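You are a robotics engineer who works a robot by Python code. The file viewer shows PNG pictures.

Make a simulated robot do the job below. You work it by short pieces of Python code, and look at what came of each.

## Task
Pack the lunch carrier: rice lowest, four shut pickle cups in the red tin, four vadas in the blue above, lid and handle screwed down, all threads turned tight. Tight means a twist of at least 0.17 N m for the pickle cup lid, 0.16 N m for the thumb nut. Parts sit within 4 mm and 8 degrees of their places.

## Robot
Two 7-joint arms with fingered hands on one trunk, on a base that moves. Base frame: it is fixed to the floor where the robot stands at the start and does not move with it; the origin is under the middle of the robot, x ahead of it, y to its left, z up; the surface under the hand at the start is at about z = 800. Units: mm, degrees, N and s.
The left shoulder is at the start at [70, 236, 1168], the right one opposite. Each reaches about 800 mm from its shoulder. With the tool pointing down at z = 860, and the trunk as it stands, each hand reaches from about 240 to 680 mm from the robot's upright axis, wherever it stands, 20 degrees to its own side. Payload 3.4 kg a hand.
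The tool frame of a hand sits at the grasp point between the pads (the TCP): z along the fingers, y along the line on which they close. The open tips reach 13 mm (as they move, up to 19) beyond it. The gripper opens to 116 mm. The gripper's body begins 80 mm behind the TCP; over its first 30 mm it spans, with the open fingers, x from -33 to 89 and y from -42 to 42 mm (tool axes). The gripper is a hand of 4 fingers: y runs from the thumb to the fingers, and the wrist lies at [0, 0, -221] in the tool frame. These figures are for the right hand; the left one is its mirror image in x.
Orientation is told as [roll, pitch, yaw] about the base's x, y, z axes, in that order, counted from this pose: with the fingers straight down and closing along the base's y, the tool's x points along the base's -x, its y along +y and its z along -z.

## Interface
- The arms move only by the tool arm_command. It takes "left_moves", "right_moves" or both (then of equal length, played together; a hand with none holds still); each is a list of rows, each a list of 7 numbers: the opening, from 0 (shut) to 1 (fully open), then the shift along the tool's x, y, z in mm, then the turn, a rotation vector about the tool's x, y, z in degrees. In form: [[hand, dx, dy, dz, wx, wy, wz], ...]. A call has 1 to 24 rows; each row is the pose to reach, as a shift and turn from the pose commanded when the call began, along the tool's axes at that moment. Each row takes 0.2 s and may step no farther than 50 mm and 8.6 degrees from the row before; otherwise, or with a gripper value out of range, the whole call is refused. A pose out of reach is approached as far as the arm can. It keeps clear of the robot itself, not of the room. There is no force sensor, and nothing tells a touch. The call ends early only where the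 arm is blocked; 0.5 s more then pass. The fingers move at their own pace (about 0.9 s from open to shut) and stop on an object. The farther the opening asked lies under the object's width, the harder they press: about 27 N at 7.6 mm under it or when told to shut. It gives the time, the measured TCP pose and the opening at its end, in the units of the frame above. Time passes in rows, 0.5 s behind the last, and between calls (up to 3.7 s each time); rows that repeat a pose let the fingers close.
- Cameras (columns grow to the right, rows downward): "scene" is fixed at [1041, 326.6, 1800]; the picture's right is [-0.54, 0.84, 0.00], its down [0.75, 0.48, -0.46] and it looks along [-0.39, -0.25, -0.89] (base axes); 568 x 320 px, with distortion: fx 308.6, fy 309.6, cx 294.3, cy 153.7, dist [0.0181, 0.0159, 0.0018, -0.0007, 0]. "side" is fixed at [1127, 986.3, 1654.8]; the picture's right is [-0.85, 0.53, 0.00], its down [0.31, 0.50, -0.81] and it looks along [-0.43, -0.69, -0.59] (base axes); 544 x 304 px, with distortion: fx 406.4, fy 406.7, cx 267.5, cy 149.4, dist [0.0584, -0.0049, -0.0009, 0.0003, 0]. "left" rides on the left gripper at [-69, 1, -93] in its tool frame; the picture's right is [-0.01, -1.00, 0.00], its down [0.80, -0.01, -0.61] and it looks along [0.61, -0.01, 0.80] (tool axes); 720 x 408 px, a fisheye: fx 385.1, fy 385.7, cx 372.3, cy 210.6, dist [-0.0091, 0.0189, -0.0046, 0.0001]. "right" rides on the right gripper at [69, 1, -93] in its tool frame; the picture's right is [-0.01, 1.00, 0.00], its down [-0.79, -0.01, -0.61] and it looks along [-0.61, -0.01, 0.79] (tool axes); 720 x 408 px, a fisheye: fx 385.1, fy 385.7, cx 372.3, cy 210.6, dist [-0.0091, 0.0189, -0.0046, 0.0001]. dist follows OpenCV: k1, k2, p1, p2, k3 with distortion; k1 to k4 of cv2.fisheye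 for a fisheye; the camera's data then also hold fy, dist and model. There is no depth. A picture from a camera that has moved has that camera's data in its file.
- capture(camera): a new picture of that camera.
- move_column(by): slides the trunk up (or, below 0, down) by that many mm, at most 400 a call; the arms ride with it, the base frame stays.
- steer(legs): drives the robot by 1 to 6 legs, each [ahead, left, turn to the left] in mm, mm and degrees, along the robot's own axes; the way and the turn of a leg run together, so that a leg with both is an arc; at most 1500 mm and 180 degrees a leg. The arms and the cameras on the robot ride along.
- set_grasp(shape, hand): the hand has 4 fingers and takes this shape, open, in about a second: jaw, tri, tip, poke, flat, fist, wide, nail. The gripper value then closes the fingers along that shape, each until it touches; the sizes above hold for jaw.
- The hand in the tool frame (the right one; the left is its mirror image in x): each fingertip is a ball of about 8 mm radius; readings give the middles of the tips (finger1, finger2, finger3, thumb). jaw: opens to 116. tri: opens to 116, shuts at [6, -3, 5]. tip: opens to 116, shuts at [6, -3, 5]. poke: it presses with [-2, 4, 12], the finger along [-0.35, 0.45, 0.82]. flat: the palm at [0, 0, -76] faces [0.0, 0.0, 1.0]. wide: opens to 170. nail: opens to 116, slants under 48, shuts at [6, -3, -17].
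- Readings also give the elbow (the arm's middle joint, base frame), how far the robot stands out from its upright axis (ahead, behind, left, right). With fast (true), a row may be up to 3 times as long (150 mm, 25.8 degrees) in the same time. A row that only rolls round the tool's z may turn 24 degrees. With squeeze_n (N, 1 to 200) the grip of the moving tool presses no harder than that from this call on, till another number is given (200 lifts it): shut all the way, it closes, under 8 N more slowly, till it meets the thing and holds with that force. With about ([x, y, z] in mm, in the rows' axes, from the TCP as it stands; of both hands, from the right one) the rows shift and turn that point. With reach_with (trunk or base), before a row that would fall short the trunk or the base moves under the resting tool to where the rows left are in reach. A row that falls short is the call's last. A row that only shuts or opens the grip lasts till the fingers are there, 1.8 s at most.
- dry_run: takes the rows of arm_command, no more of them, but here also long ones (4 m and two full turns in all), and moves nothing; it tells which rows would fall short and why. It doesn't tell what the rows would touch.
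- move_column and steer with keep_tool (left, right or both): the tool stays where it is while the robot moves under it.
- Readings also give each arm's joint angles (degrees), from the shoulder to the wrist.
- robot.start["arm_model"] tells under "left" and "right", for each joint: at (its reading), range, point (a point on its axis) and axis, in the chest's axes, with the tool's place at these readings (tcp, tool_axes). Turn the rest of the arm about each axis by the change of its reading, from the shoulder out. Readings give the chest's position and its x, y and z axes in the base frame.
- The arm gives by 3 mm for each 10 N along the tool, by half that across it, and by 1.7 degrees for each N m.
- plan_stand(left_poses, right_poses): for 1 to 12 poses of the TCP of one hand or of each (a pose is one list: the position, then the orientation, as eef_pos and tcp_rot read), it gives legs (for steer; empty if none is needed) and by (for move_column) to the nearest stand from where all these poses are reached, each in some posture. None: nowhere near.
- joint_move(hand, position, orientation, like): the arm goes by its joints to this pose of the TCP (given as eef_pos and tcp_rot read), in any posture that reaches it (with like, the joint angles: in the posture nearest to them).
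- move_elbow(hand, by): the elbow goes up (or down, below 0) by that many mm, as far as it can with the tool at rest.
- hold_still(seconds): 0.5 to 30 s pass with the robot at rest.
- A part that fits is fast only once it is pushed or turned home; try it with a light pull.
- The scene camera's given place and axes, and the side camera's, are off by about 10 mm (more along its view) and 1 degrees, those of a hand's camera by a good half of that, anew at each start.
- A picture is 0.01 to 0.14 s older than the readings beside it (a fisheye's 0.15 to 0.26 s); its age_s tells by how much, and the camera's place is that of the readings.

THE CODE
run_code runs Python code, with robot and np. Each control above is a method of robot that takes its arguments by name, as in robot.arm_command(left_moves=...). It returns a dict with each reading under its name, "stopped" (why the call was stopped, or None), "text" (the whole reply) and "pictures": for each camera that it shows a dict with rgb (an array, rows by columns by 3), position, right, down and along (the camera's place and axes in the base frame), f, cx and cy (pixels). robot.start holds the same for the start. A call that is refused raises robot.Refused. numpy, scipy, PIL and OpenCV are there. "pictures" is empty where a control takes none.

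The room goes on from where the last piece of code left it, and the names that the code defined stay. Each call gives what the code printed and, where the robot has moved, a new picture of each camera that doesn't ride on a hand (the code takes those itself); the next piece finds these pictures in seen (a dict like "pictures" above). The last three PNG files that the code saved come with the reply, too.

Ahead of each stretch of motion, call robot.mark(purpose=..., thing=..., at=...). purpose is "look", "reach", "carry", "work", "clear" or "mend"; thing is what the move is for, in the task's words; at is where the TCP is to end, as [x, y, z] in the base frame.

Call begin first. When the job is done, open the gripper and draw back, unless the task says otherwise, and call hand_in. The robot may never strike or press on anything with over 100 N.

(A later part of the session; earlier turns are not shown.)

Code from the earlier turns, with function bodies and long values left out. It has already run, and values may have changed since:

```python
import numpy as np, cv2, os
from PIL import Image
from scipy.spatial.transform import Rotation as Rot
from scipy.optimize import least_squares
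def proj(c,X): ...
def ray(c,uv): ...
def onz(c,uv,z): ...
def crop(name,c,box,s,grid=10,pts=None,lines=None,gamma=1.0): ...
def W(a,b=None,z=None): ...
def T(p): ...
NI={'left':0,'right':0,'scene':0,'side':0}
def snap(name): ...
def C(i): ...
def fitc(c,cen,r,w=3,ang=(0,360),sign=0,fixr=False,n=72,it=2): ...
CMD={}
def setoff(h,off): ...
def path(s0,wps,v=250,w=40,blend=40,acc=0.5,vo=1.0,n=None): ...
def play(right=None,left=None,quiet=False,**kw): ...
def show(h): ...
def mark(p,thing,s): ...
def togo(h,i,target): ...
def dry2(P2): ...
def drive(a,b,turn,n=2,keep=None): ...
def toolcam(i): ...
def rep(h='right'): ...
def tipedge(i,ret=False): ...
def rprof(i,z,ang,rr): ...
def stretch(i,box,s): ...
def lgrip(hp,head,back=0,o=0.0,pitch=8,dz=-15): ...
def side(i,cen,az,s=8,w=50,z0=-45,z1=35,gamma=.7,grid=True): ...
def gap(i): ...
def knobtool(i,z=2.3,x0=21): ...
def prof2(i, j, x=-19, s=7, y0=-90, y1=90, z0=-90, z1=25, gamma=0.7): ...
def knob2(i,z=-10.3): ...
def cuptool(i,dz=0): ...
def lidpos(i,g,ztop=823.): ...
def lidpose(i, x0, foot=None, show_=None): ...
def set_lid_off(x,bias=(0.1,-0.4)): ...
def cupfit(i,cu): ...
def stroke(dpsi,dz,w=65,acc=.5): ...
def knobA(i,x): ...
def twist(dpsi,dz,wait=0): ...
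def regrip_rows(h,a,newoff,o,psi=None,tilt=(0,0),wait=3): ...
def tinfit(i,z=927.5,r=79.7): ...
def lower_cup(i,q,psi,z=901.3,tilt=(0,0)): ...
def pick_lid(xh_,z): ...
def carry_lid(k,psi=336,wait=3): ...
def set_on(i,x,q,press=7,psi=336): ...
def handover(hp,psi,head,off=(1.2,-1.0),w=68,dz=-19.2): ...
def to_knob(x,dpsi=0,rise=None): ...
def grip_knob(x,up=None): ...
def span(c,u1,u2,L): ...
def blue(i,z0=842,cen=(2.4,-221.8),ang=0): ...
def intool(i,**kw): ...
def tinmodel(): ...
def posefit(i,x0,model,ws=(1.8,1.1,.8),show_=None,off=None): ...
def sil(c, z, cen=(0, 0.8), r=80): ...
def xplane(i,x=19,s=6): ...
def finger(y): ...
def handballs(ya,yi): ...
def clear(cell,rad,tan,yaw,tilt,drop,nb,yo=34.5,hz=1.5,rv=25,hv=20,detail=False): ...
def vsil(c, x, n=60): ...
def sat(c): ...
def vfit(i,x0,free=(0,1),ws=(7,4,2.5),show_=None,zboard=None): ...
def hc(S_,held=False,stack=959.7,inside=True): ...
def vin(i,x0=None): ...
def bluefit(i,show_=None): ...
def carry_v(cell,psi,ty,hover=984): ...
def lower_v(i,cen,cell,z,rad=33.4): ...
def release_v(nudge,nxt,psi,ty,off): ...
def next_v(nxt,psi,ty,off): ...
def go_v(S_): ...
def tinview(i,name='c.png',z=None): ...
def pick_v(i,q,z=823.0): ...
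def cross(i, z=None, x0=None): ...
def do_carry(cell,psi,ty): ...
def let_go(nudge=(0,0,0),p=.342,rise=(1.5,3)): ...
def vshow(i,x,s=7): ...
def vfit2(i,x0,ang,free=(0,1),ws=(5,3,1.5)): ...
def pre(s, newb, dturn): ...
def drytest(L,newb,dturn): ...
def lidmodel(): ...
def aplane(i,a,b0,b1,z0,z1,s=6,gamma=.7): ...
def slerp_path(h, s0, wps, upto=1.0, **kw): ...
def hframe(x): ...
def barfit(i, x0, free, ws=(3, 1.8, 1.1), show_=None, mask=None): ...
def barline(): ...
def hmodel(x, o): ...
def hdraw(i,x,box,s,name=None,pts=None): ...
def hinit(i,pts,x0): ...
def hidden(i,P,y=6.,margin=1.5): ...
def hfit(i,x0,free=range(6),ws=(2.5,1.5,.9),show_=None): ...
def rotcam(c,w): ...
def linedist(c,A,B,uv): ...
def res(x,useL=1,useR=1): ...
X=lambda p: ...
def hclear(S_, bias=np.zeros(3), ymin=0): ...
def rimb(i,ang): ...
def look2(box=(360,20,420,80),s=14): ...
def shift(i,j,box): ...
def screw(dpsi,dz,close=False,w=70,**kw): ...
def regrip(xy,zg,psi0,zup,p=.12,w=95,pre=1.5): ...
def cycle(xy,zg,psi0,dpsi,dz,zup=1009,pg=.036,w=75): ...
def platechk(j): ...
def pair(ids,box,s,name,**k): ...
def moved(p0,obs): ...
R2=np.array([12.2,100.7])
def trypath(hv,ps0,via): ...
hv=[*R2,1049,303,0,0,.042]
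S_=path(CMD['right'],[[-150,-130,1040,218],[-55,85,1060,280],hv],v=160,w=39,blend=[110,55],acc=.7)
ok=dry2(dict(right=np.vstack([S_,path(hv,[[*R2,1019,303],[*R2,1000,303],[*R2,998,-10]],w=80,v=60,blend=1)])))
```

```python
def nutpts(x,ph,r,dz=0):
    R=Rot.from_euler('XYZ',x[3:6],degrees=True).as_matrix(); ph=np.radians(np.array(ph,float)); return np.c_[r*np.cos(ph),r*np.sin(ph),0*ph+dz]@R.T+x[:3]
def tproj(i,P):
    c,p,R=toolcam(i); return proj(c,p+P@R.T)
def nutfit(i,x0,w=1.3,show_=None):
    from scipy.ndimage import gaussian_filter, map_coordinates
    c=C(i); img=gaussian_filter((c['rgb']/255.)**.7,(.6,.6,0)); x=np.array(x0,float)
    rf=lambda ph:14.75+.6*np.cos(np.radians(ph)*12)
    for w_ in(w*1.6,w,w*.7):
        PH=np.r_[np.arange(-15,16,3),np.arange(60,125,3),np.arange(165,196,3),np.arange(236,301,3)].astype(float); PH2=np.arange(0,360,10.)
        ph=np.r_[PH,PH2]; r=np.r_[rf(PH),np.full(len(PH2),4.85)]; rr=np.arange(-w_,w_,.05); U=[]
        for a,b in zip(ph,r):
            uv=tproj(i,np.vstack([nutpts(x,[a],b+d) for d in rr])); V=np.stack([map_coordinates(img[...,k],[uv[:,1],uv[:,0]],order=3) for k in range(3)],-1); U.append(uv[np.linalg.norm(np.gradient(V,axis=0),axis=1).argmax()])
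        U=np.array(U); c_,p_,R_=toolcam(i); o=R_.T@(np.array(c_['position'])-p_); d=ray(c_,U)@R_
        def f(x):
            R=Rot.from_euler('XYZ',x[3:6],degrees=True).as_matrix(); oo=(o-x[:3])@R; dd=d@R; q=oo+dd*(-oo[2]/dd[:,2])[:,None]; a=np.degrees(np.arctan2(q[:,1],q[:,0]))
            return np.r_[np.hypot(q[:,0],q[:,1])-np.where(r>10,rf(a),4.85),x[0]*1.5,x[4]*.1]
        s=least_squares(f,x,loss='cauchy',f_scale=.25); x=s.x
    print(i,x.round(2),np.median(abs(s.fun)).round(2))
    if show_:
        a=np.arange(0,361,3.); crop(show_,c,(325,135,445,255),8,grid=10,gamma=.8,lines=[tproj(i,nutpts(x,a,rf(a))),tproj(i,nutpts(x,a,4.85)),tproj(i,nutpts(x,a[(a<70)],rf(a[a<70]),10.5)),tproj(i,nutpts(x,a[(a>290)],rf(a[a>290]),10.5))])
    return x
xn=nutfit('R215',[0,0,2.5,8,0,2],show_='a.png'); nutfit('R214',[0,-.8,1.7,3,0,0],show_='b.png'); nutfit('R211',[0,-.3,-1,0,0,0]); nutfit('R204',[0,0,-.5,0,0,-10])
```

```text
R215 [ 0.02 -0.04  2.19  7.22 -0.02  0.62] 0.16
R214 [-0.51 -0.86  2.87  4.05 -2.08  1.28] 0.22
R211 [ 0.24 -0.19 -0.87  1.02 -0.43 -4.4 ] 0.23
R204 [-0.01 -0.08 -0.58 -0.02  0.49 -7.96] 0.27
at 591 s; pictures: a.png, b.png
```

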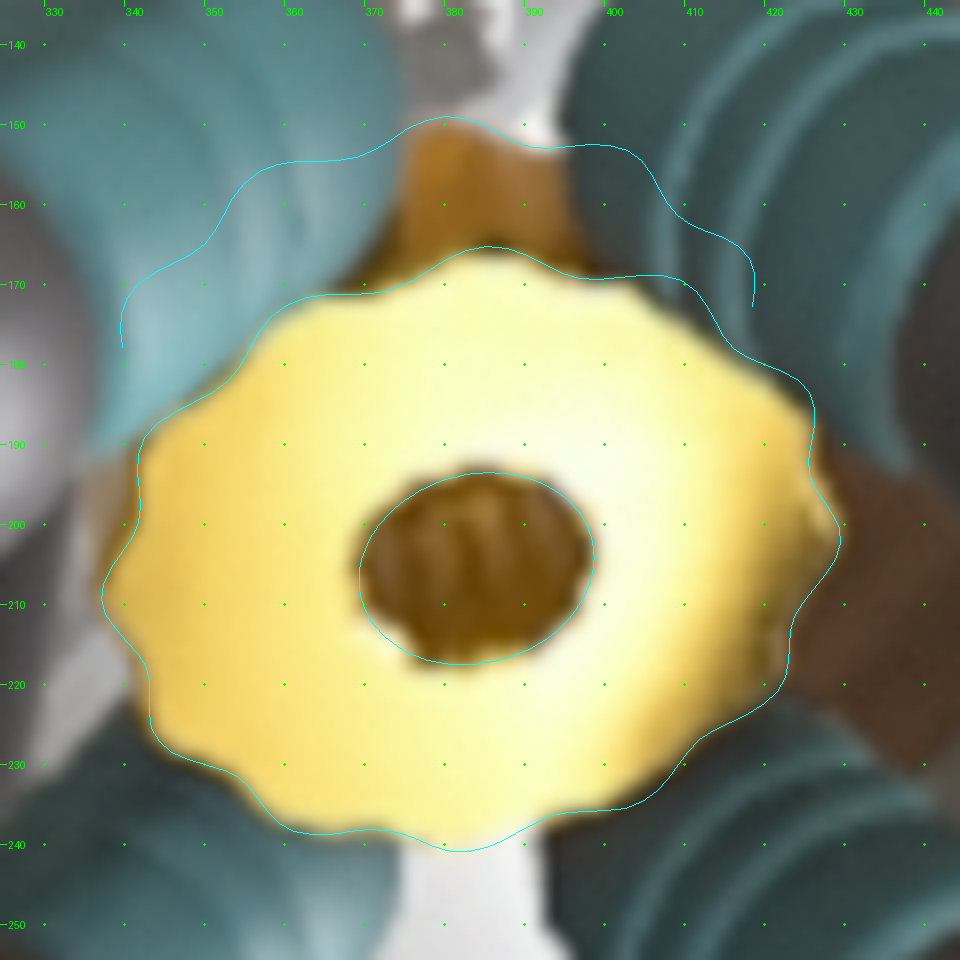

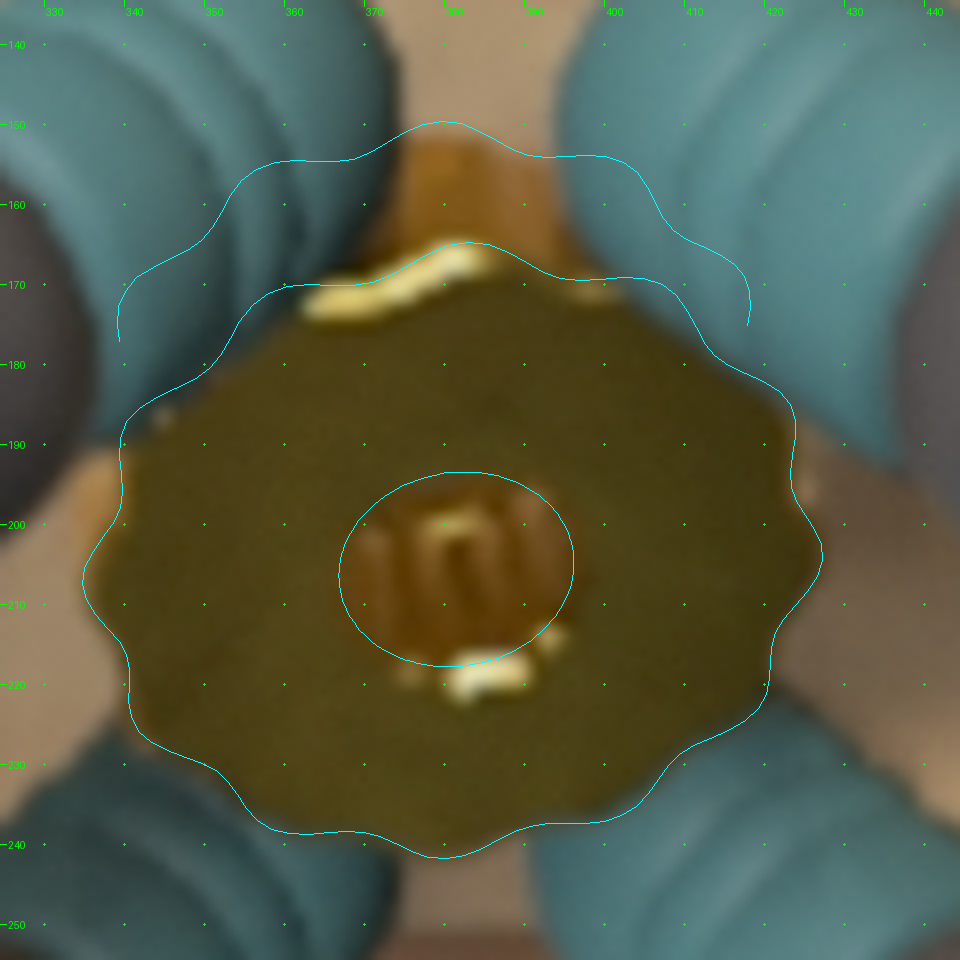

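```python
i='R215'; rt=T(onz(C(i),np.array([[379.9,142.4]]),1004.7))[0]; print(rt)
nb=nutpts(xn,[0],0,15.2)[0]; print(nb); setoff('right',nb)
g=togo('right',i,[rt[0],rt[1],1008,296,-6.5,0,.042]); g[3:6]=[296,-6.5,0]; print(g,CMD['right'])
S_=path(CMD['right'],[g],v=35,w=12,acc=.5); hclear(S_)
if dry2(dict(right=np.vstack([S_,path(g,[[g[0],g[1],990],[g[0],g[1],990,235]])]))):
    play(right=S_); rep(); iR='R%d'%NI['right']; iL=snap('left'); iD=snap('side'); xn=nutfit(iR,xn)
    crop('a.png',C(iR),(290,60,480,260),5,grid=10,gamma=.8,pts=proj(C(iR),W(np.array([rt,[*rt[:2],987]]))))
    crop('b.png',C(iL),(272,20,332,80),16,grid=5,gamma=.8)
```

```text
[  12.49  100.36 1004.7 ]
[ 0.01 -1.95 17.27]
[  13.09   98.72 1006.16  296.     -6.5     0.      0.04] [  10.55   99.65 1036.43  303.      0.      0.      0.04]
{'bar': (12.3, [13.0, 99.0, 1006.0, 296.0]), 'plate': (19.2, [13.0, 99.0, 1006.0, 296.0])}
dry every row is in reach
right R216 t 592.6 meas [  12.26   99.01 1006.92  295.85   -6.35   -0.2 ] err [-0.83  0.29  0.75 -0.15  0.15 -0.2 ] w 5.2 
  q [-51.9, 126.1, 47.4, 79.9, -69.6, 78.4, -159.5] elbow [-244. -111. 1266.] chest z 1169.9 
  tips [[19.2, 11.2, 5.6], [-18.6, 11.5, 4.1], [-18.9, -11.6, 5.8], [19.4, -11.0, 4.6]]
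  cmd [  13.09   98.72 1006.16  296.     -6.5     0.      0.04] read [  11.08   99.16 1005.32  296.01   -6.2    -0.2 ] fk [   7.1   97.7 1007.7] [340.0, -10.0]
R216 [ 1.18 -0.17  1.04  7.19  1.64  1.92] 0.23
at 593 s; pictures: scene, side, a.png, b.png
```

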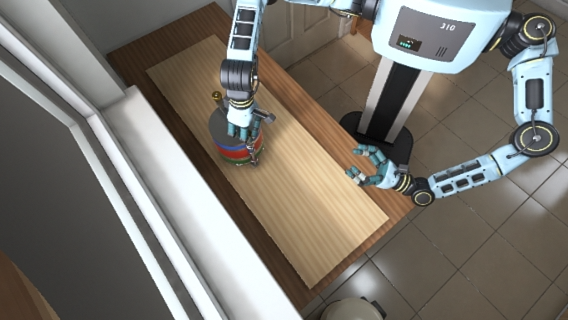

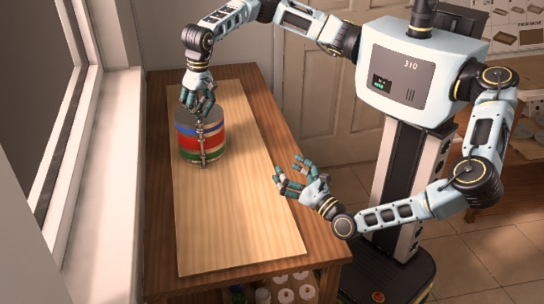

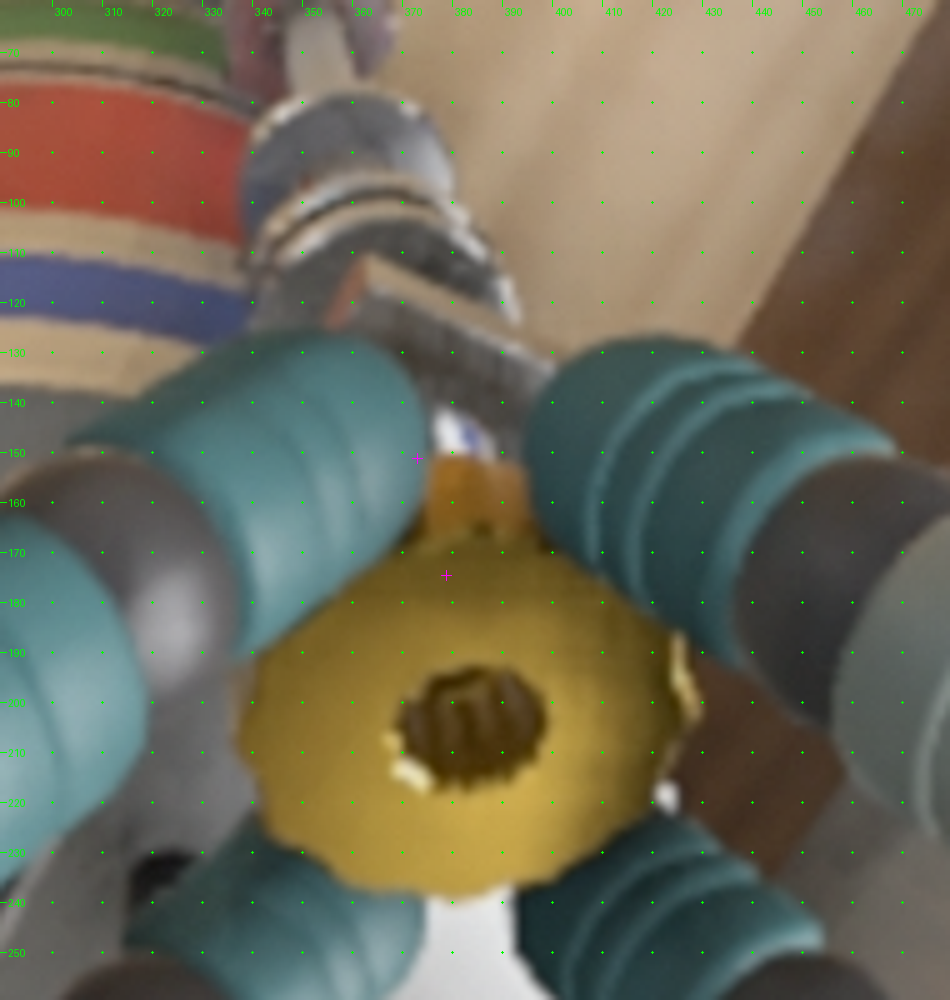

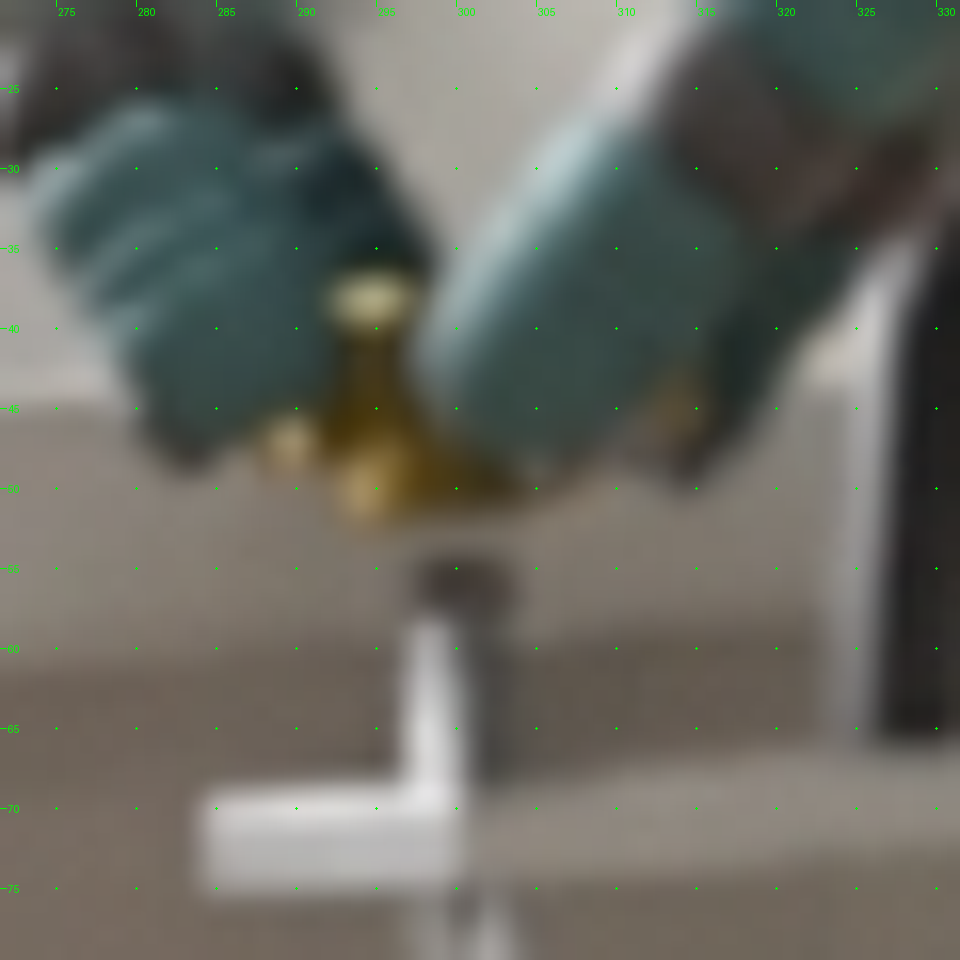

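```python
ims=[crop(None,C('R215'),(355,80,400,125),14,grid=5,gamma=.8),crop(None,C('R216'),(342,103,387,148),14,grid=5,gamma=.8)]
o=Image.new('RGB',(1270,630)); o.paste(ims[0],(0,0)); o.paste(ims[1],(640,0)); o.save('a.png')
for i,uv in(('R215',[376.2,94.3]),('R216',[363,117.3])): print(T(onz(C(i),np.array([uv]),987.3)).round(2),fitc(C(i),[*R2,965],12,w=2,ang=(60,170),fixr=False))
```

```text
[[  2.75 112.93 987.3 ]] (array([ 11.43, 102.05, 965.  ]), np.float64(10.13), 0.09, 72)
[[  2.44 112.32 987.3 ]] (array([ 10.95, 102.61, 965.  ]), np.float64(10.92), 0.06, 67)
at 593 s; pictures: a.png
```

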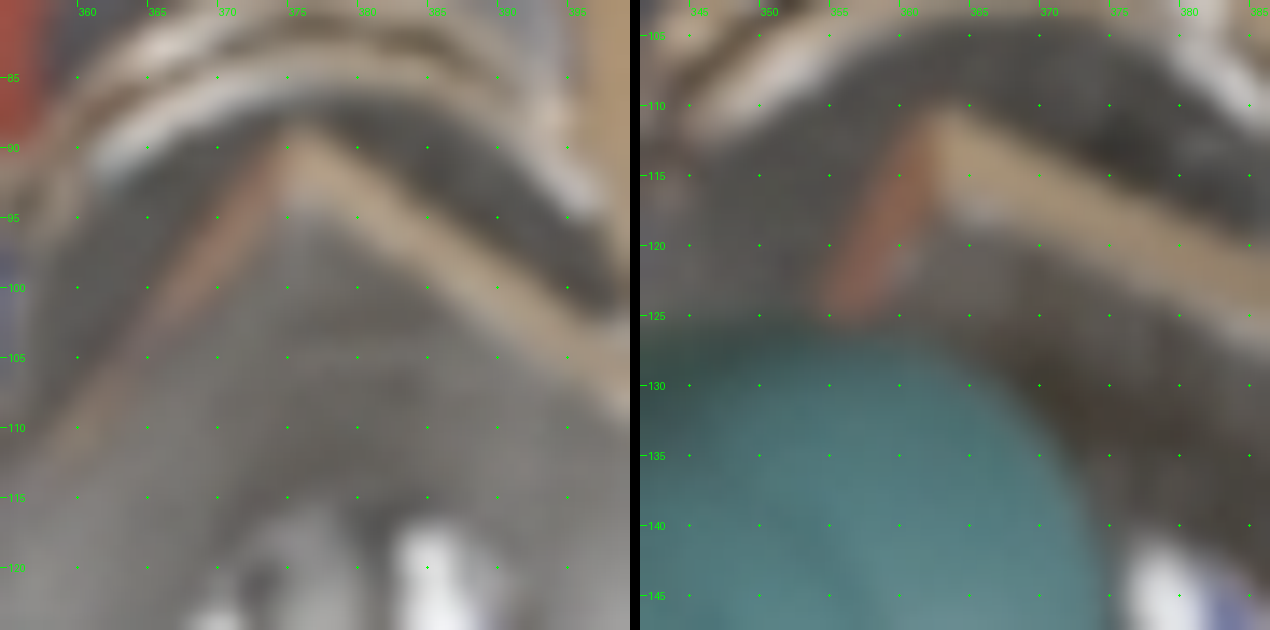

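```python
g=CMD['right'].copy(); g1=g.copy(); g1[:3]+=[-.1,.8,-1.2]; g2=g1.copy(); g2[2]-=6.3
play(right=path(g,[g1,g2],v=10,acc=.4,blend=.5)); rep(); look2((272,25,332,85),15); xn=nutfit('R%d'%NI['right'],xn)
```

```text
right R217 t 594.1 meas [ 12.88  99.62 999.49 295.92  -6.19  -0.2 ] err [-0.11  0.11  0.83 -0.08  0.31 -0.2 ] w 5.2 
  q [-52.7, 126.2, 47.2, 79.8, -69.7, 77.4, -159.6] elbow [-244. -108. 1264.] chest z 1169.9 
  tips [[19.2, 11.2, 5.6], [-18.6, 11.5, 4.1], [-18.9, -11.6, 5.8], [19.4, -11.0, 4.6]]
  cmd [ 12.99  99.52 998.66 296.    -6.5    0.     0.04] read [ 11.43 100.22 998.82 296.01  -6.1   -0.2 ] fk [   8.4   98.5 1000.8] [340.0, -10.0]
R217 L107
R217 [ 0.07 -0.23  2.72  9.29  1.1   1.83] 0.26
at 594 s; pictures: scene, side, a.png, b.png
```

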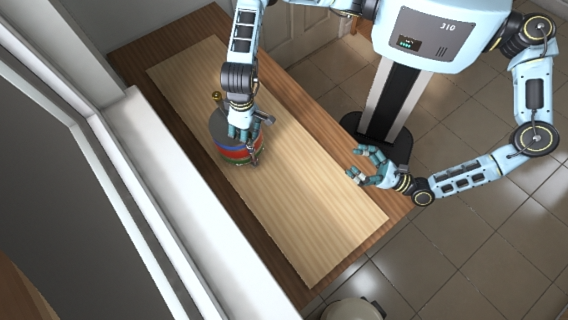

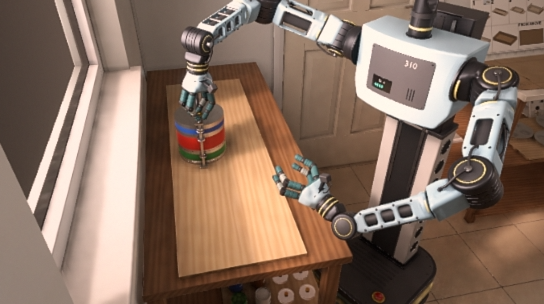

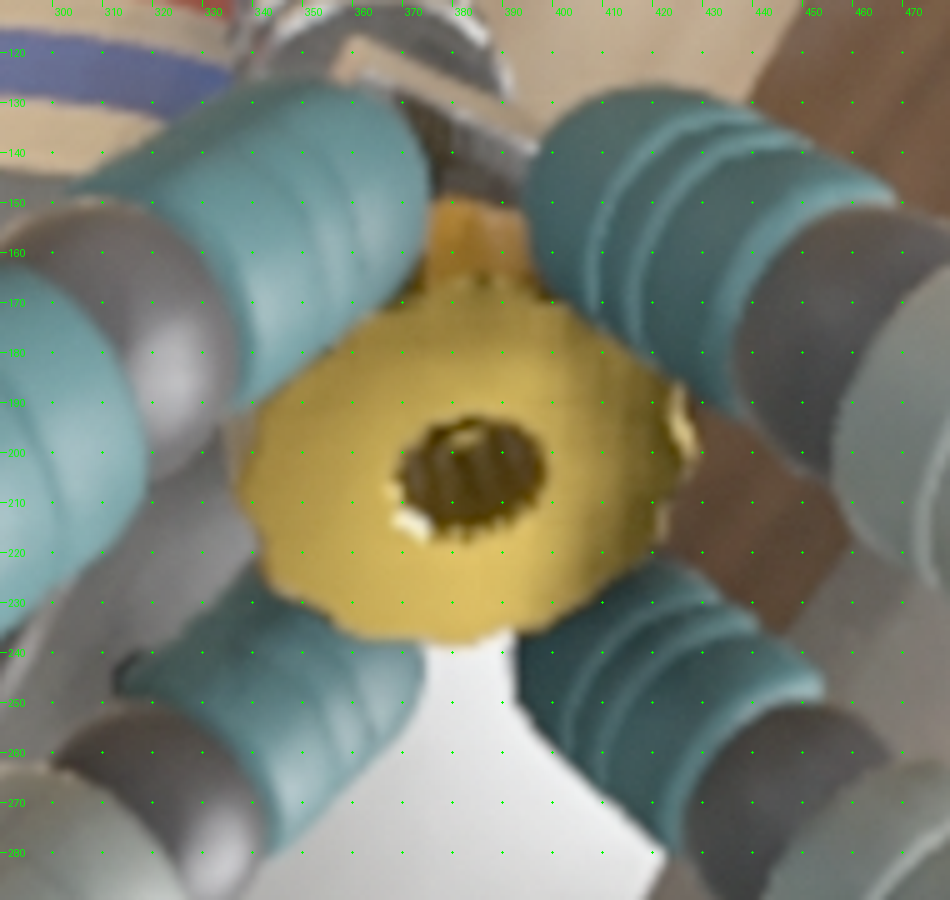

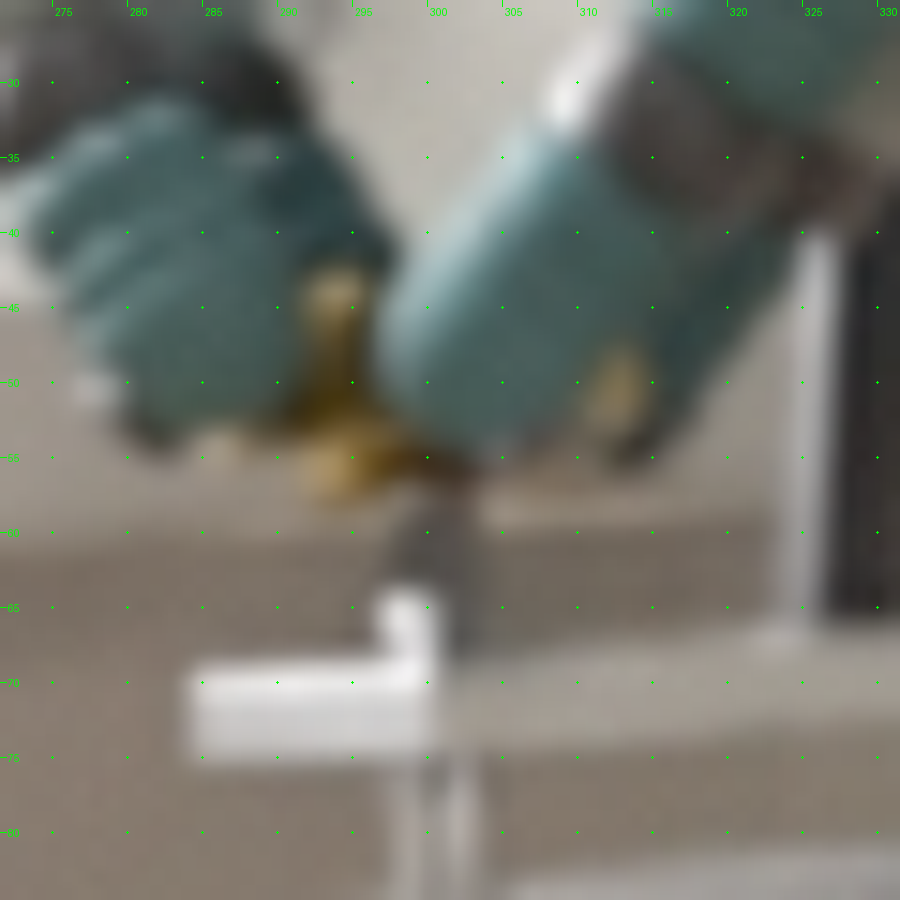

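```python
g=CMD['right'].copy(); g[2]-=9.3; g[0]-=.3
hclear([g,[*g[:3],240,*g[4:]]]); 
play(right=path(CMD['right'],[g],v=14,acc=.4)); rep(); look2((272,25,332,85),15); xn=nutfit('R%d'%NI['right'],xn)
for ps in range(296,150,-10): print(ps,end=' '); hclear([[12.3,100,992,ps,-6.2,0,.042]]*2)
```

```text
{'bar': (10.6, [13.0, 100.0, 989.0, 296.0]), 'plate': (2.4, [13.0, 100.0, 989.0, 278.0])}
right R218 t 595.5 meas [ 11.35  99.83 990.59 295.83  -6.21  -0.2 ] err [-1.34  0.31  1.23 -0.17  0.29 -0.2 ] w 5.3 
  q [-53.4, 126.2, 46.8, 80.1, -69.9, 76.3, -159.3] elbow [-239. -109. 1259.] chest z 1169.9 
  tips [[19.2, 11.2, 5.6], [-18.6, 11.5, 4.1], [-18.9, -11.6, 5.8], [19.4, -11.0, 4.6]]
  cmd [ 12.69  99.52 989.36 296.    -6.5    0.     0.04] read [ 11.2  102.78 990.32 296.01  -6.1   -0.2 ] fk [  8.2  98.9 992.8] [340.0, -10.0]
R218 L108
R218 [ 1.52 -0.22 -0.81  4.93  0.76  0.53] 0.23
296 {'bar': (11.4, [12.0, 100.0, 992.0, 296.0]), 'plate': (5.1, [12.0, 100.0, 992.0, 296.0])}
286 {'bar': (14.2, [12.0, 100.0, 992.0, 286.0]), 'plate': (5.1, [12.0, 100.0, 992.0, 286.0])}
276 {'bar': (16.0, [12.0, 100.0, 992.0, 276.0]), 'plate': (5.1, [12.0, 100.0, 992.0, 276.0])}
266 {'bar': (18.6, [12.0, 100.0, 992.0, 266.0]), 'plate': (5.3, [12.0, 100.0, 992.0, 266.0])}
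256 {'bar': (16.1, [12.0, 100.0, 992.0, 256.0]), 'plate': (6.5, [12.0, 100.0, 992.0, 256.0])}
246 {'bar': (14.1, [12.0, 100.0, 992.0, 246.0]), 'plate': (8.1, [12.0, 100.0, 992.0, 246.0])}
236 {'bar': (12.1, [12.0, 100.0, 992.0, 236.0]), 'plate': (8.4, [12.0, 100.0, 992.0, 236.0])}
226 {'bar': (10.1, [12.0, 100.0, 992.0, 226.0]), 'plate': (8.4, [12.0, 100.0, 992.0, 226.0])}
216 {'bar': (9.3, [12.0, 100.0, 992.0, 216.0]), 'plate': (8.4, [12.0, 100.0, 992.0, 216.0])}
206 {'bar': (9.8, [12.0, 100.0, 992.0, 206.0]), 'plate': (8.4, [12.0, 100.0, 992.0, 206.0])}
196 {'bar': (12.3, [12.0, 100.0, 992.0, 196.0]), 'plate': (7.4, [12.0, 100.0, 992.0, 196.0])}
186 {'bar': (16.1, [12.0, 100.0, 992.0, 186.0]), 'plate': (6.9, [12.0, 100.0, 992.0, 186.0])}
176 {'bar': (20.2, [12.0, 100.0, 992.0, 176.0]), 'plate': (7.5, [12.0, 100.0, 992.0, 176.0])}
166 {'bar': (15.6, [12.0, 100.0, 992.0, 166.0]), 'plate': (6.9, [12.0, 100.0, 992.0, 166.0])}
156 {'bar': (11.9, [12.0, 100.0, 992.0, 156.0]), 'plate': (7.6, [12.0, 100.0, 992.0, 156.0])}
at 596 s; pictures: scene, side, a.png, b.png
```

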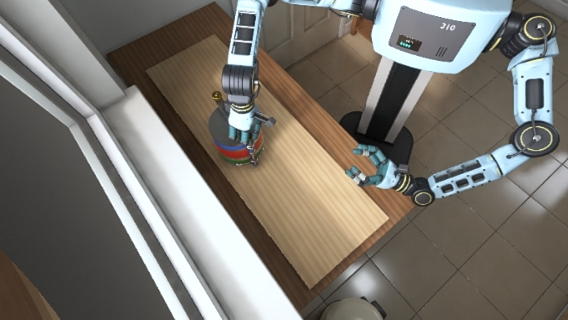

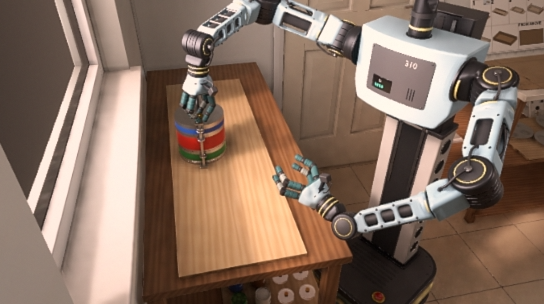

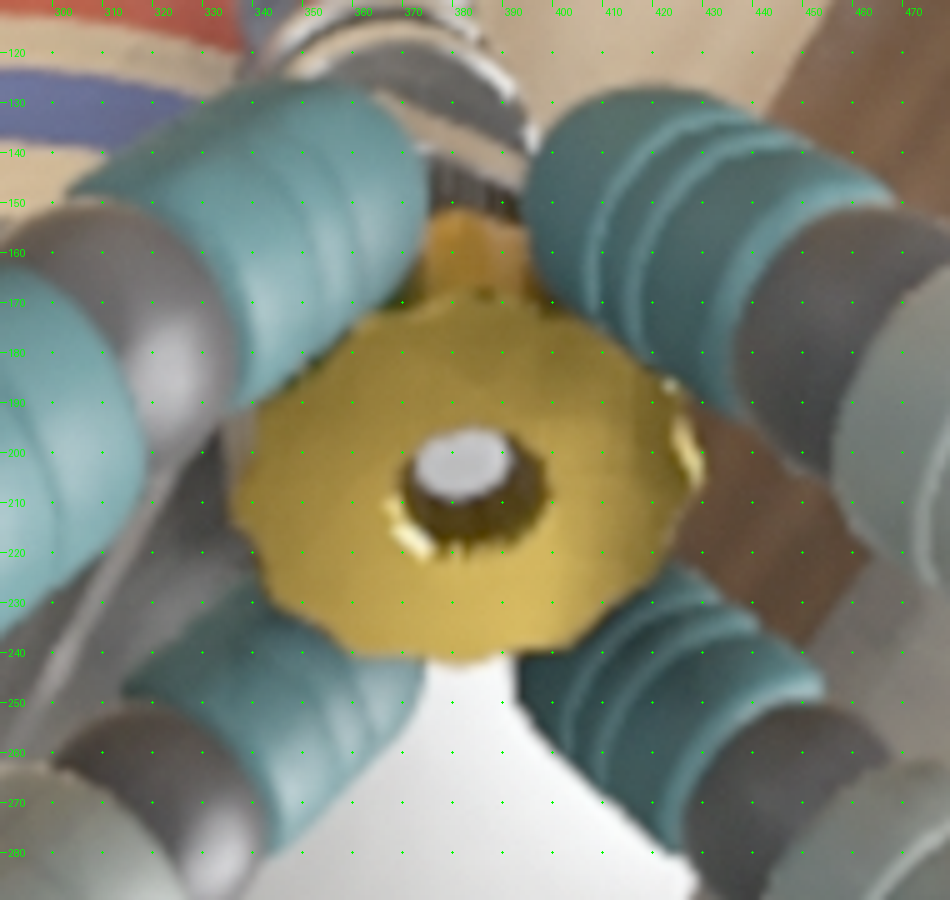

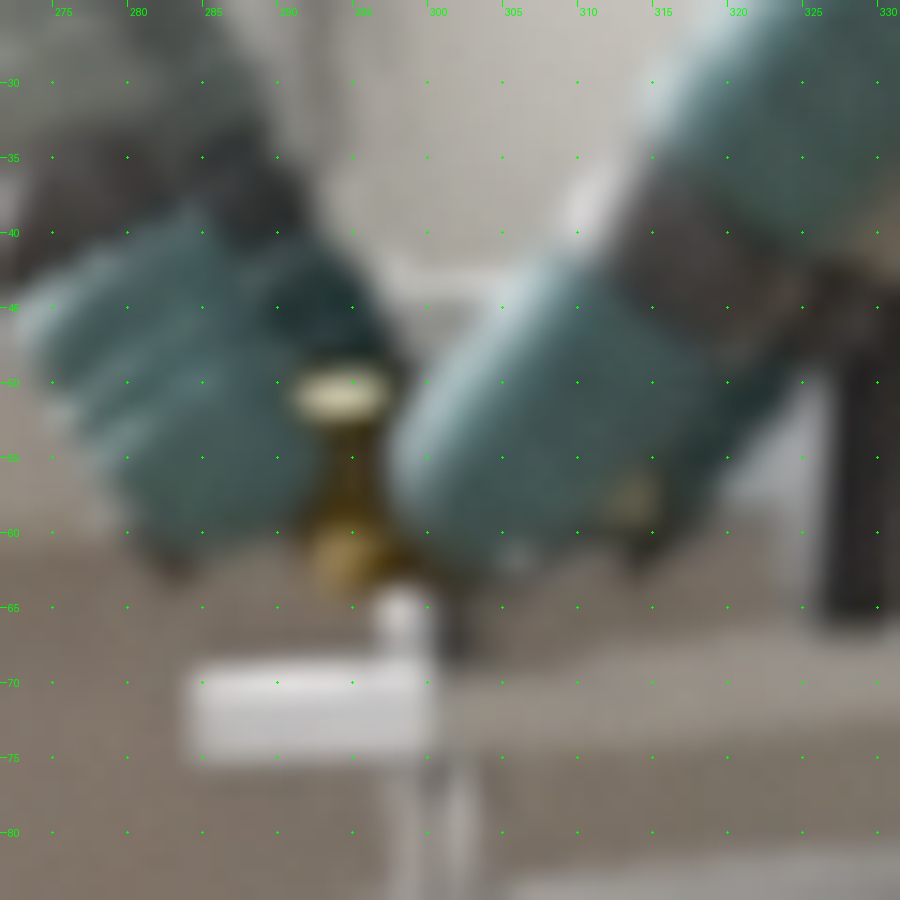

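```python
setoff('right',[0,-.6,4.7]); s=CMD['right'].copy(); print(s)
S_=path(s,[[s[0],s[1],s[2]-.2,236,-6.5],[s[0]-.2,s[1]+.2,s[2]-.5,126,0],[s[0]-.2,s[1]+.2,s[2]-.9,-4,0]],w=70,acc=.4); hclear(S_,bias=np.array([-.5,.3,1.2]))
if dry2(dict(right=S_)):
    mark('work','thumb nut',[*R2,1005]); play(right=S_,fast=True); rep(); look2((272,25,332,85),15)
    for nm,b in(('tin',(285,95,420,180)),('foot',(290,195,335,225)),('door',(600,30,700,120))): print(nm,shift('L104','L%d'%NI['left'],b),end='; ')
```

```text
[  12.63   99.47 1002.    296.     -6.5     0.      0.04]
{'bar': (5.1, [12.0, 100.0, 1001.0, 28.0]), 'plate': (3.5, [13.0, 99.0, 1002.0, 274.0])}
dry every row is in reach
right R219 t 601.2 meas [  11.25  100.2  1002.9    -3.75    0.07    0.08] err [-1.18  0.54  1.8   0.25  0.07  0.08] w 6.1 
  q [-48.2, 139.3, 28.0, 71.8, -49.7, 73.9, 131.2] elbow [-241.  -60. 1294.] chest z 1170.3 
  tips [[18.8, 10.2, 4.8], [-18.8, 10.2, 4.7], [-19.5, -10.2, 5.1], [18.1, -10.5, 3.7]]
  cmd [  12.43   99.67 1001.1    -4.      0.      0.      0.04] read [  10.04  101.14 1001.8    -3.7    -0.1    -0.  ] fk [   7.8   99.1 1003.6] [40.0, -310.0]
R219 L109
tin (array([-0.17, -0.3 ], dtype=float32), 0.97); foot (array([-0.09, -0.18], dtype=float32), 0.942); door (array([-2.79,  9.43], dtype=float32), 0.067);
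at 601 s; pictures: scene, side, a.png, b.png
```

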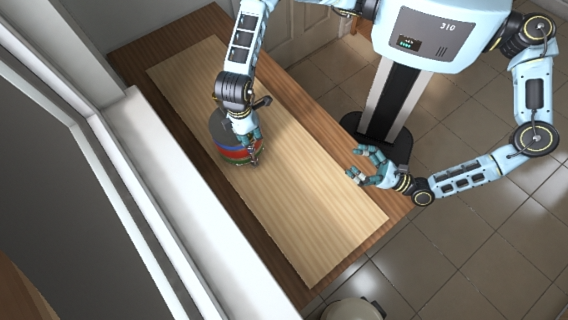

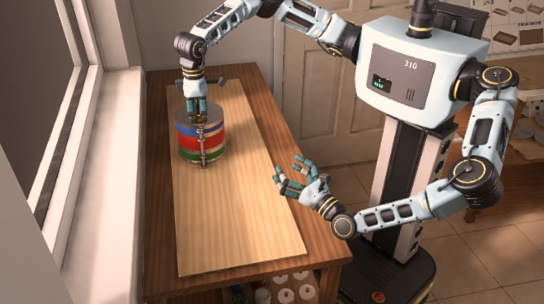

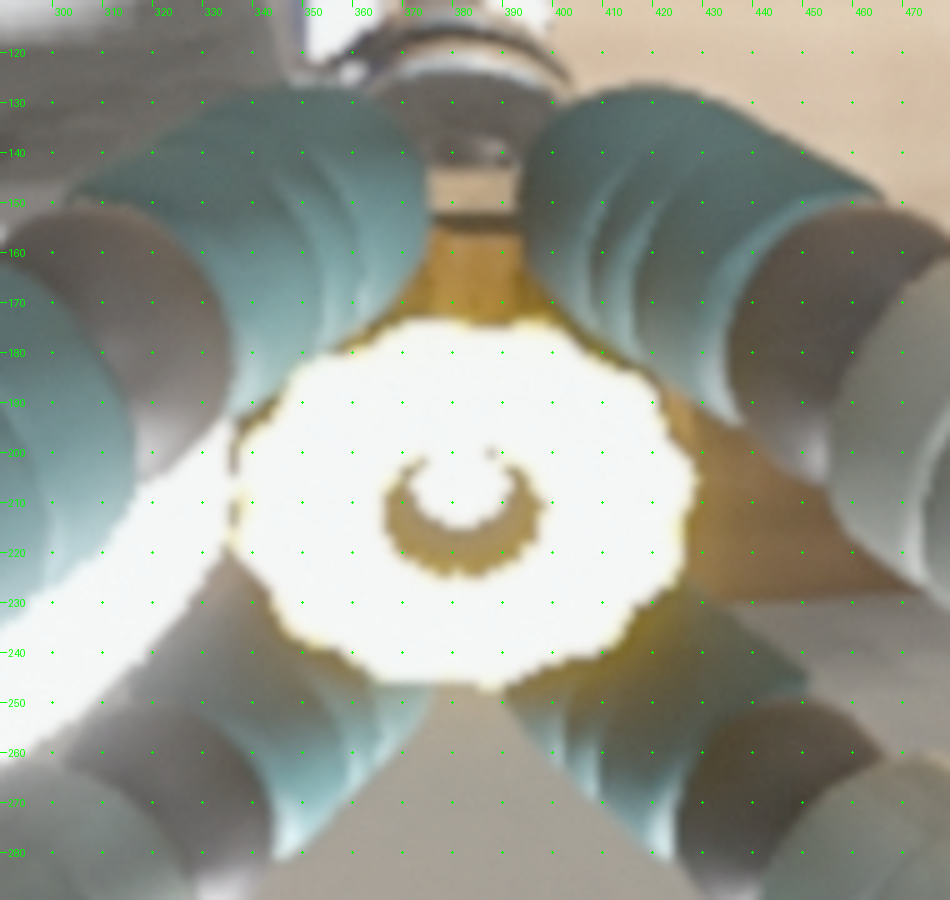

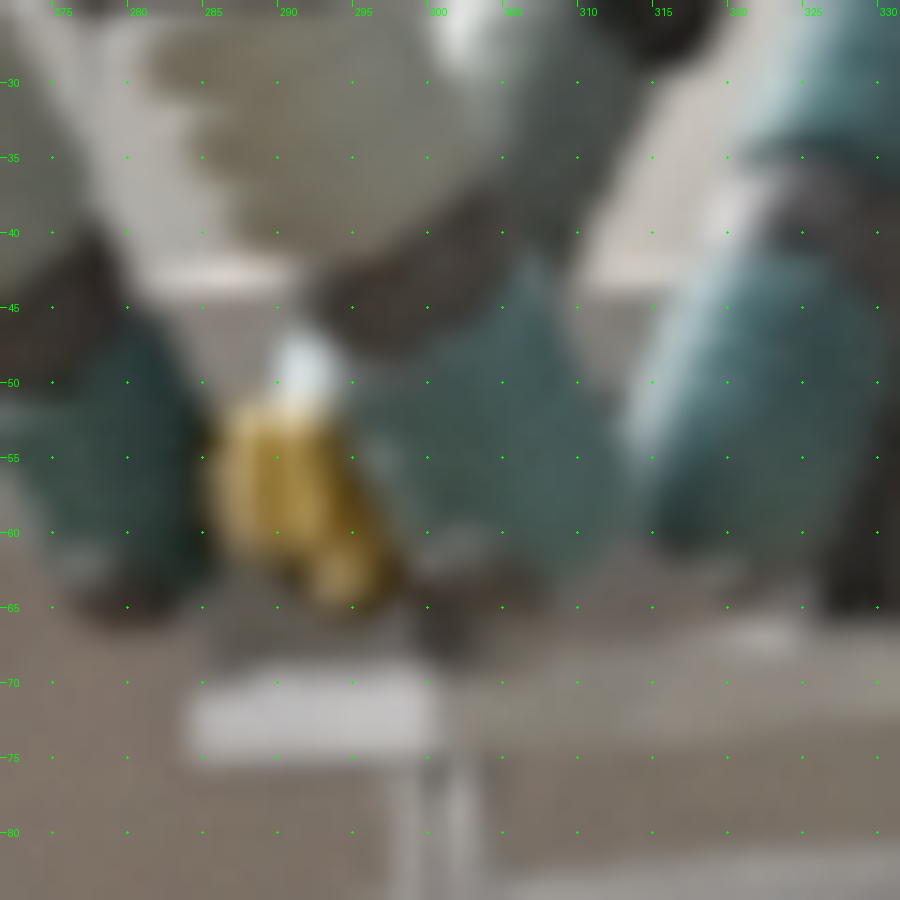

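```python
setoff('right',[0,0,4.7]); XY=(12.3,99.7)
def cycle(xy,zg,psi0,dpsi,dz,zup=1009,pg=.036,w=80,sq=12):
    S_=regrip(xy,zg,psi0,zup); c_=S_[-1].copy(); c_[6]=pg; e=c_.copy(); e[3]-=dpsi; e[2]+=dz
    S2=np.vstack([[c_,c_,c_],path(c_,[e],w=w,acc=.4)]); hclear(np.vstack([S_[1:],S2]),bias=np.array([-.5,.3,1.]))
    if dry2(dict(right=np.vstack([S_,S2]))):
        play(right=S_,fast=True,quiet=True); i=snap('right'); print('open',i)
        crop('c.png',C(i),(300,120,470,270),4,grid=10,gamma=.65)
        play(right=S2,fast=True,squeeze_n=sq); rep()
def look3():
    iR='R%d'%NI['right']; iL=snap('left'); print(iR,iL)
    crop('a.png',C(iR),(300,120,470,270),5,grid=10,gamma=.65); crop('b.png',C(iL),(272,35,405,90),9,grid=5,gamma=.75)
    for nm,b in(('tin',(285,95,420,180)),('foot',(290,195,335,225))): print(nm,shift('L104',iL,b),end='; ')
cycle(XY,1000,296,300,-.8); look3()
```

```text
{'bar': (3.7, [12.0, 100.0, 999.0, 27.0]), 'plate': (2.3, [12.0, 100.0, 999.0, 22.0])}
dry every row is in reach
open R220
right R221 t 613.0 meas [ 12.14  99.3  999.11  -4.02   0.     0.08] err [-0.16 -0.4  -0.09 -0.02  0.    0.08] w 5.6 
  q [-48.4, 139.0, 28.2, 72.2, -50.2, 73.7, 131.7] elbow [-242.  -62. 1293.] chest z 1171.6 
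  tips [[19.7, 10.3, 4.1], [-19.0, 10.1, 3.5], [-18.4, -9.6, 3.6], [18.4, -10.7, 4.4]]
  cmd [ 12.3   99.7  999.2   -4.     0.     0.     0.04] read [ 10.52 101.33 998.9   -4.     0.2   -0.  ] fk [   8.5   98.8 1002.1] [40.0, -310.0]
R221 L110
tin (array([ 0.07, -0.35], dtype=float32), 0.97); foot (array([ 0.07, -0.29], dtype=float32), 0.942);
at 613 s; pictures: scene, side, c.png, a.png, b.png
```

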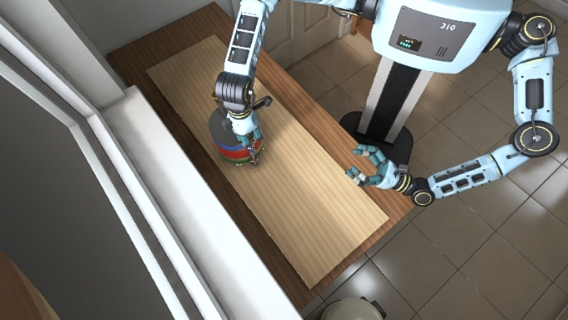

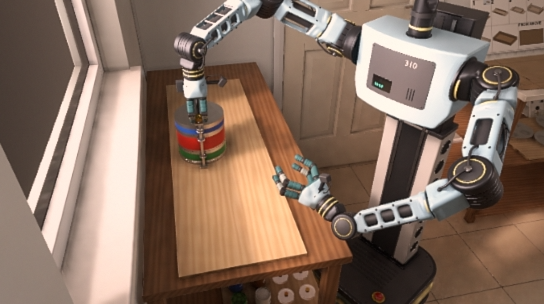

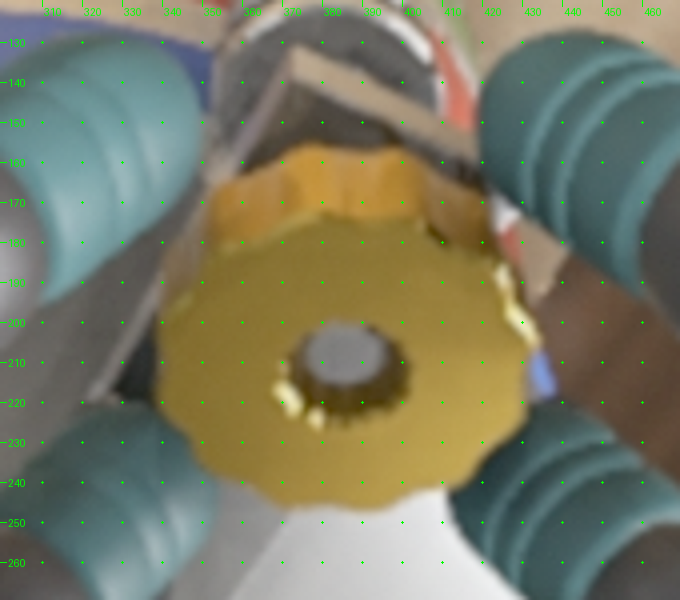

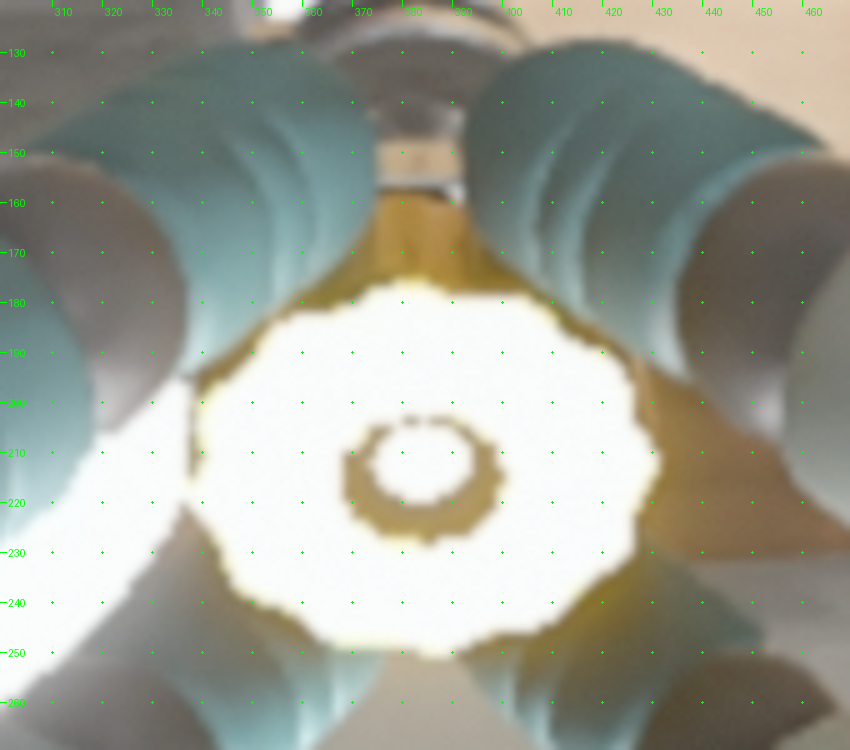

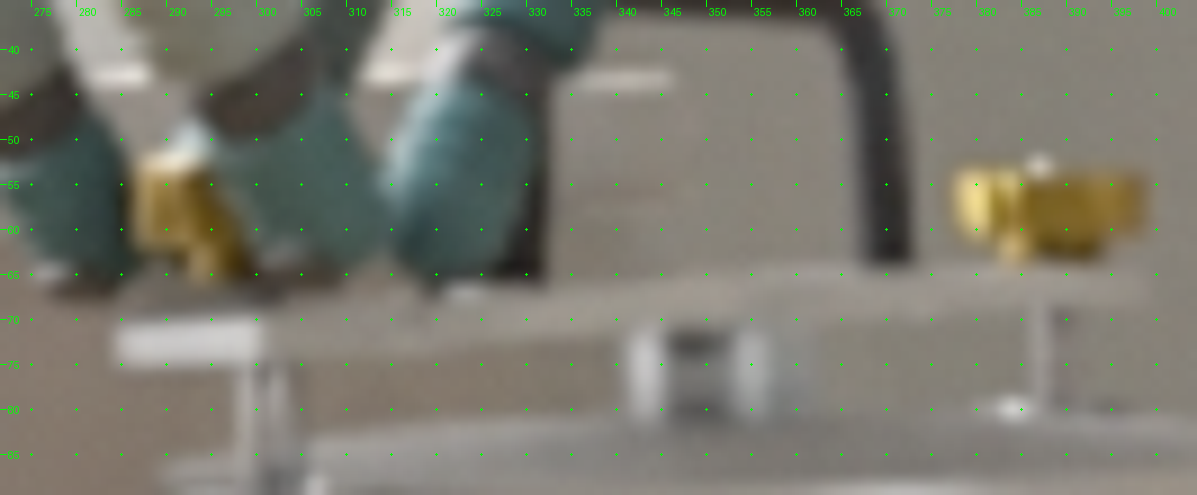

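```python
cycle(XY,999.4,296,300,-.7); look3()
```

```text
{'bar': (3.4, [12.0, 100.0, 999.0, 27.0]), 'plate': (1.8, [12.0, 100.0, 999.0, 22.0])}
dry every row is in reach
open R222
right R223 t 624.6 meas [ 11.07  98.94 999.54  -3.81   0.14   0.22] err [-1.23 -0.76  0.84  0.19  0.14  0.22] w 6.5 
  q [-48.7, 138.7, 28.7, 72.1, -50.6, 74.0, 131.6] elbow [-240.  -64. 1294.] chest z 1171.7 
  tips [[18.7, 9.2, 3.7], [-19.0, 10.7, 4.5], [-18.9, -8.9, 4.2], [18.3, -10.2, 4.8]]
  cmd [ 12.3   99.7  998.7   -4.     0.     0.     0.04] read [ 10.77 101.54 999.6   -3.9   -0.     0.1 ] fk [   7.1   99.  1001.6] [40.0, -310.0]
R223 L111
tin (array([-0.05, -0.39], dtype=float32), 0.962); foot (array([-0.05, -0.33], dtype=float32), 0.937);
at 625 s; pictures: scene, side, c.png, a.png, b.png
```

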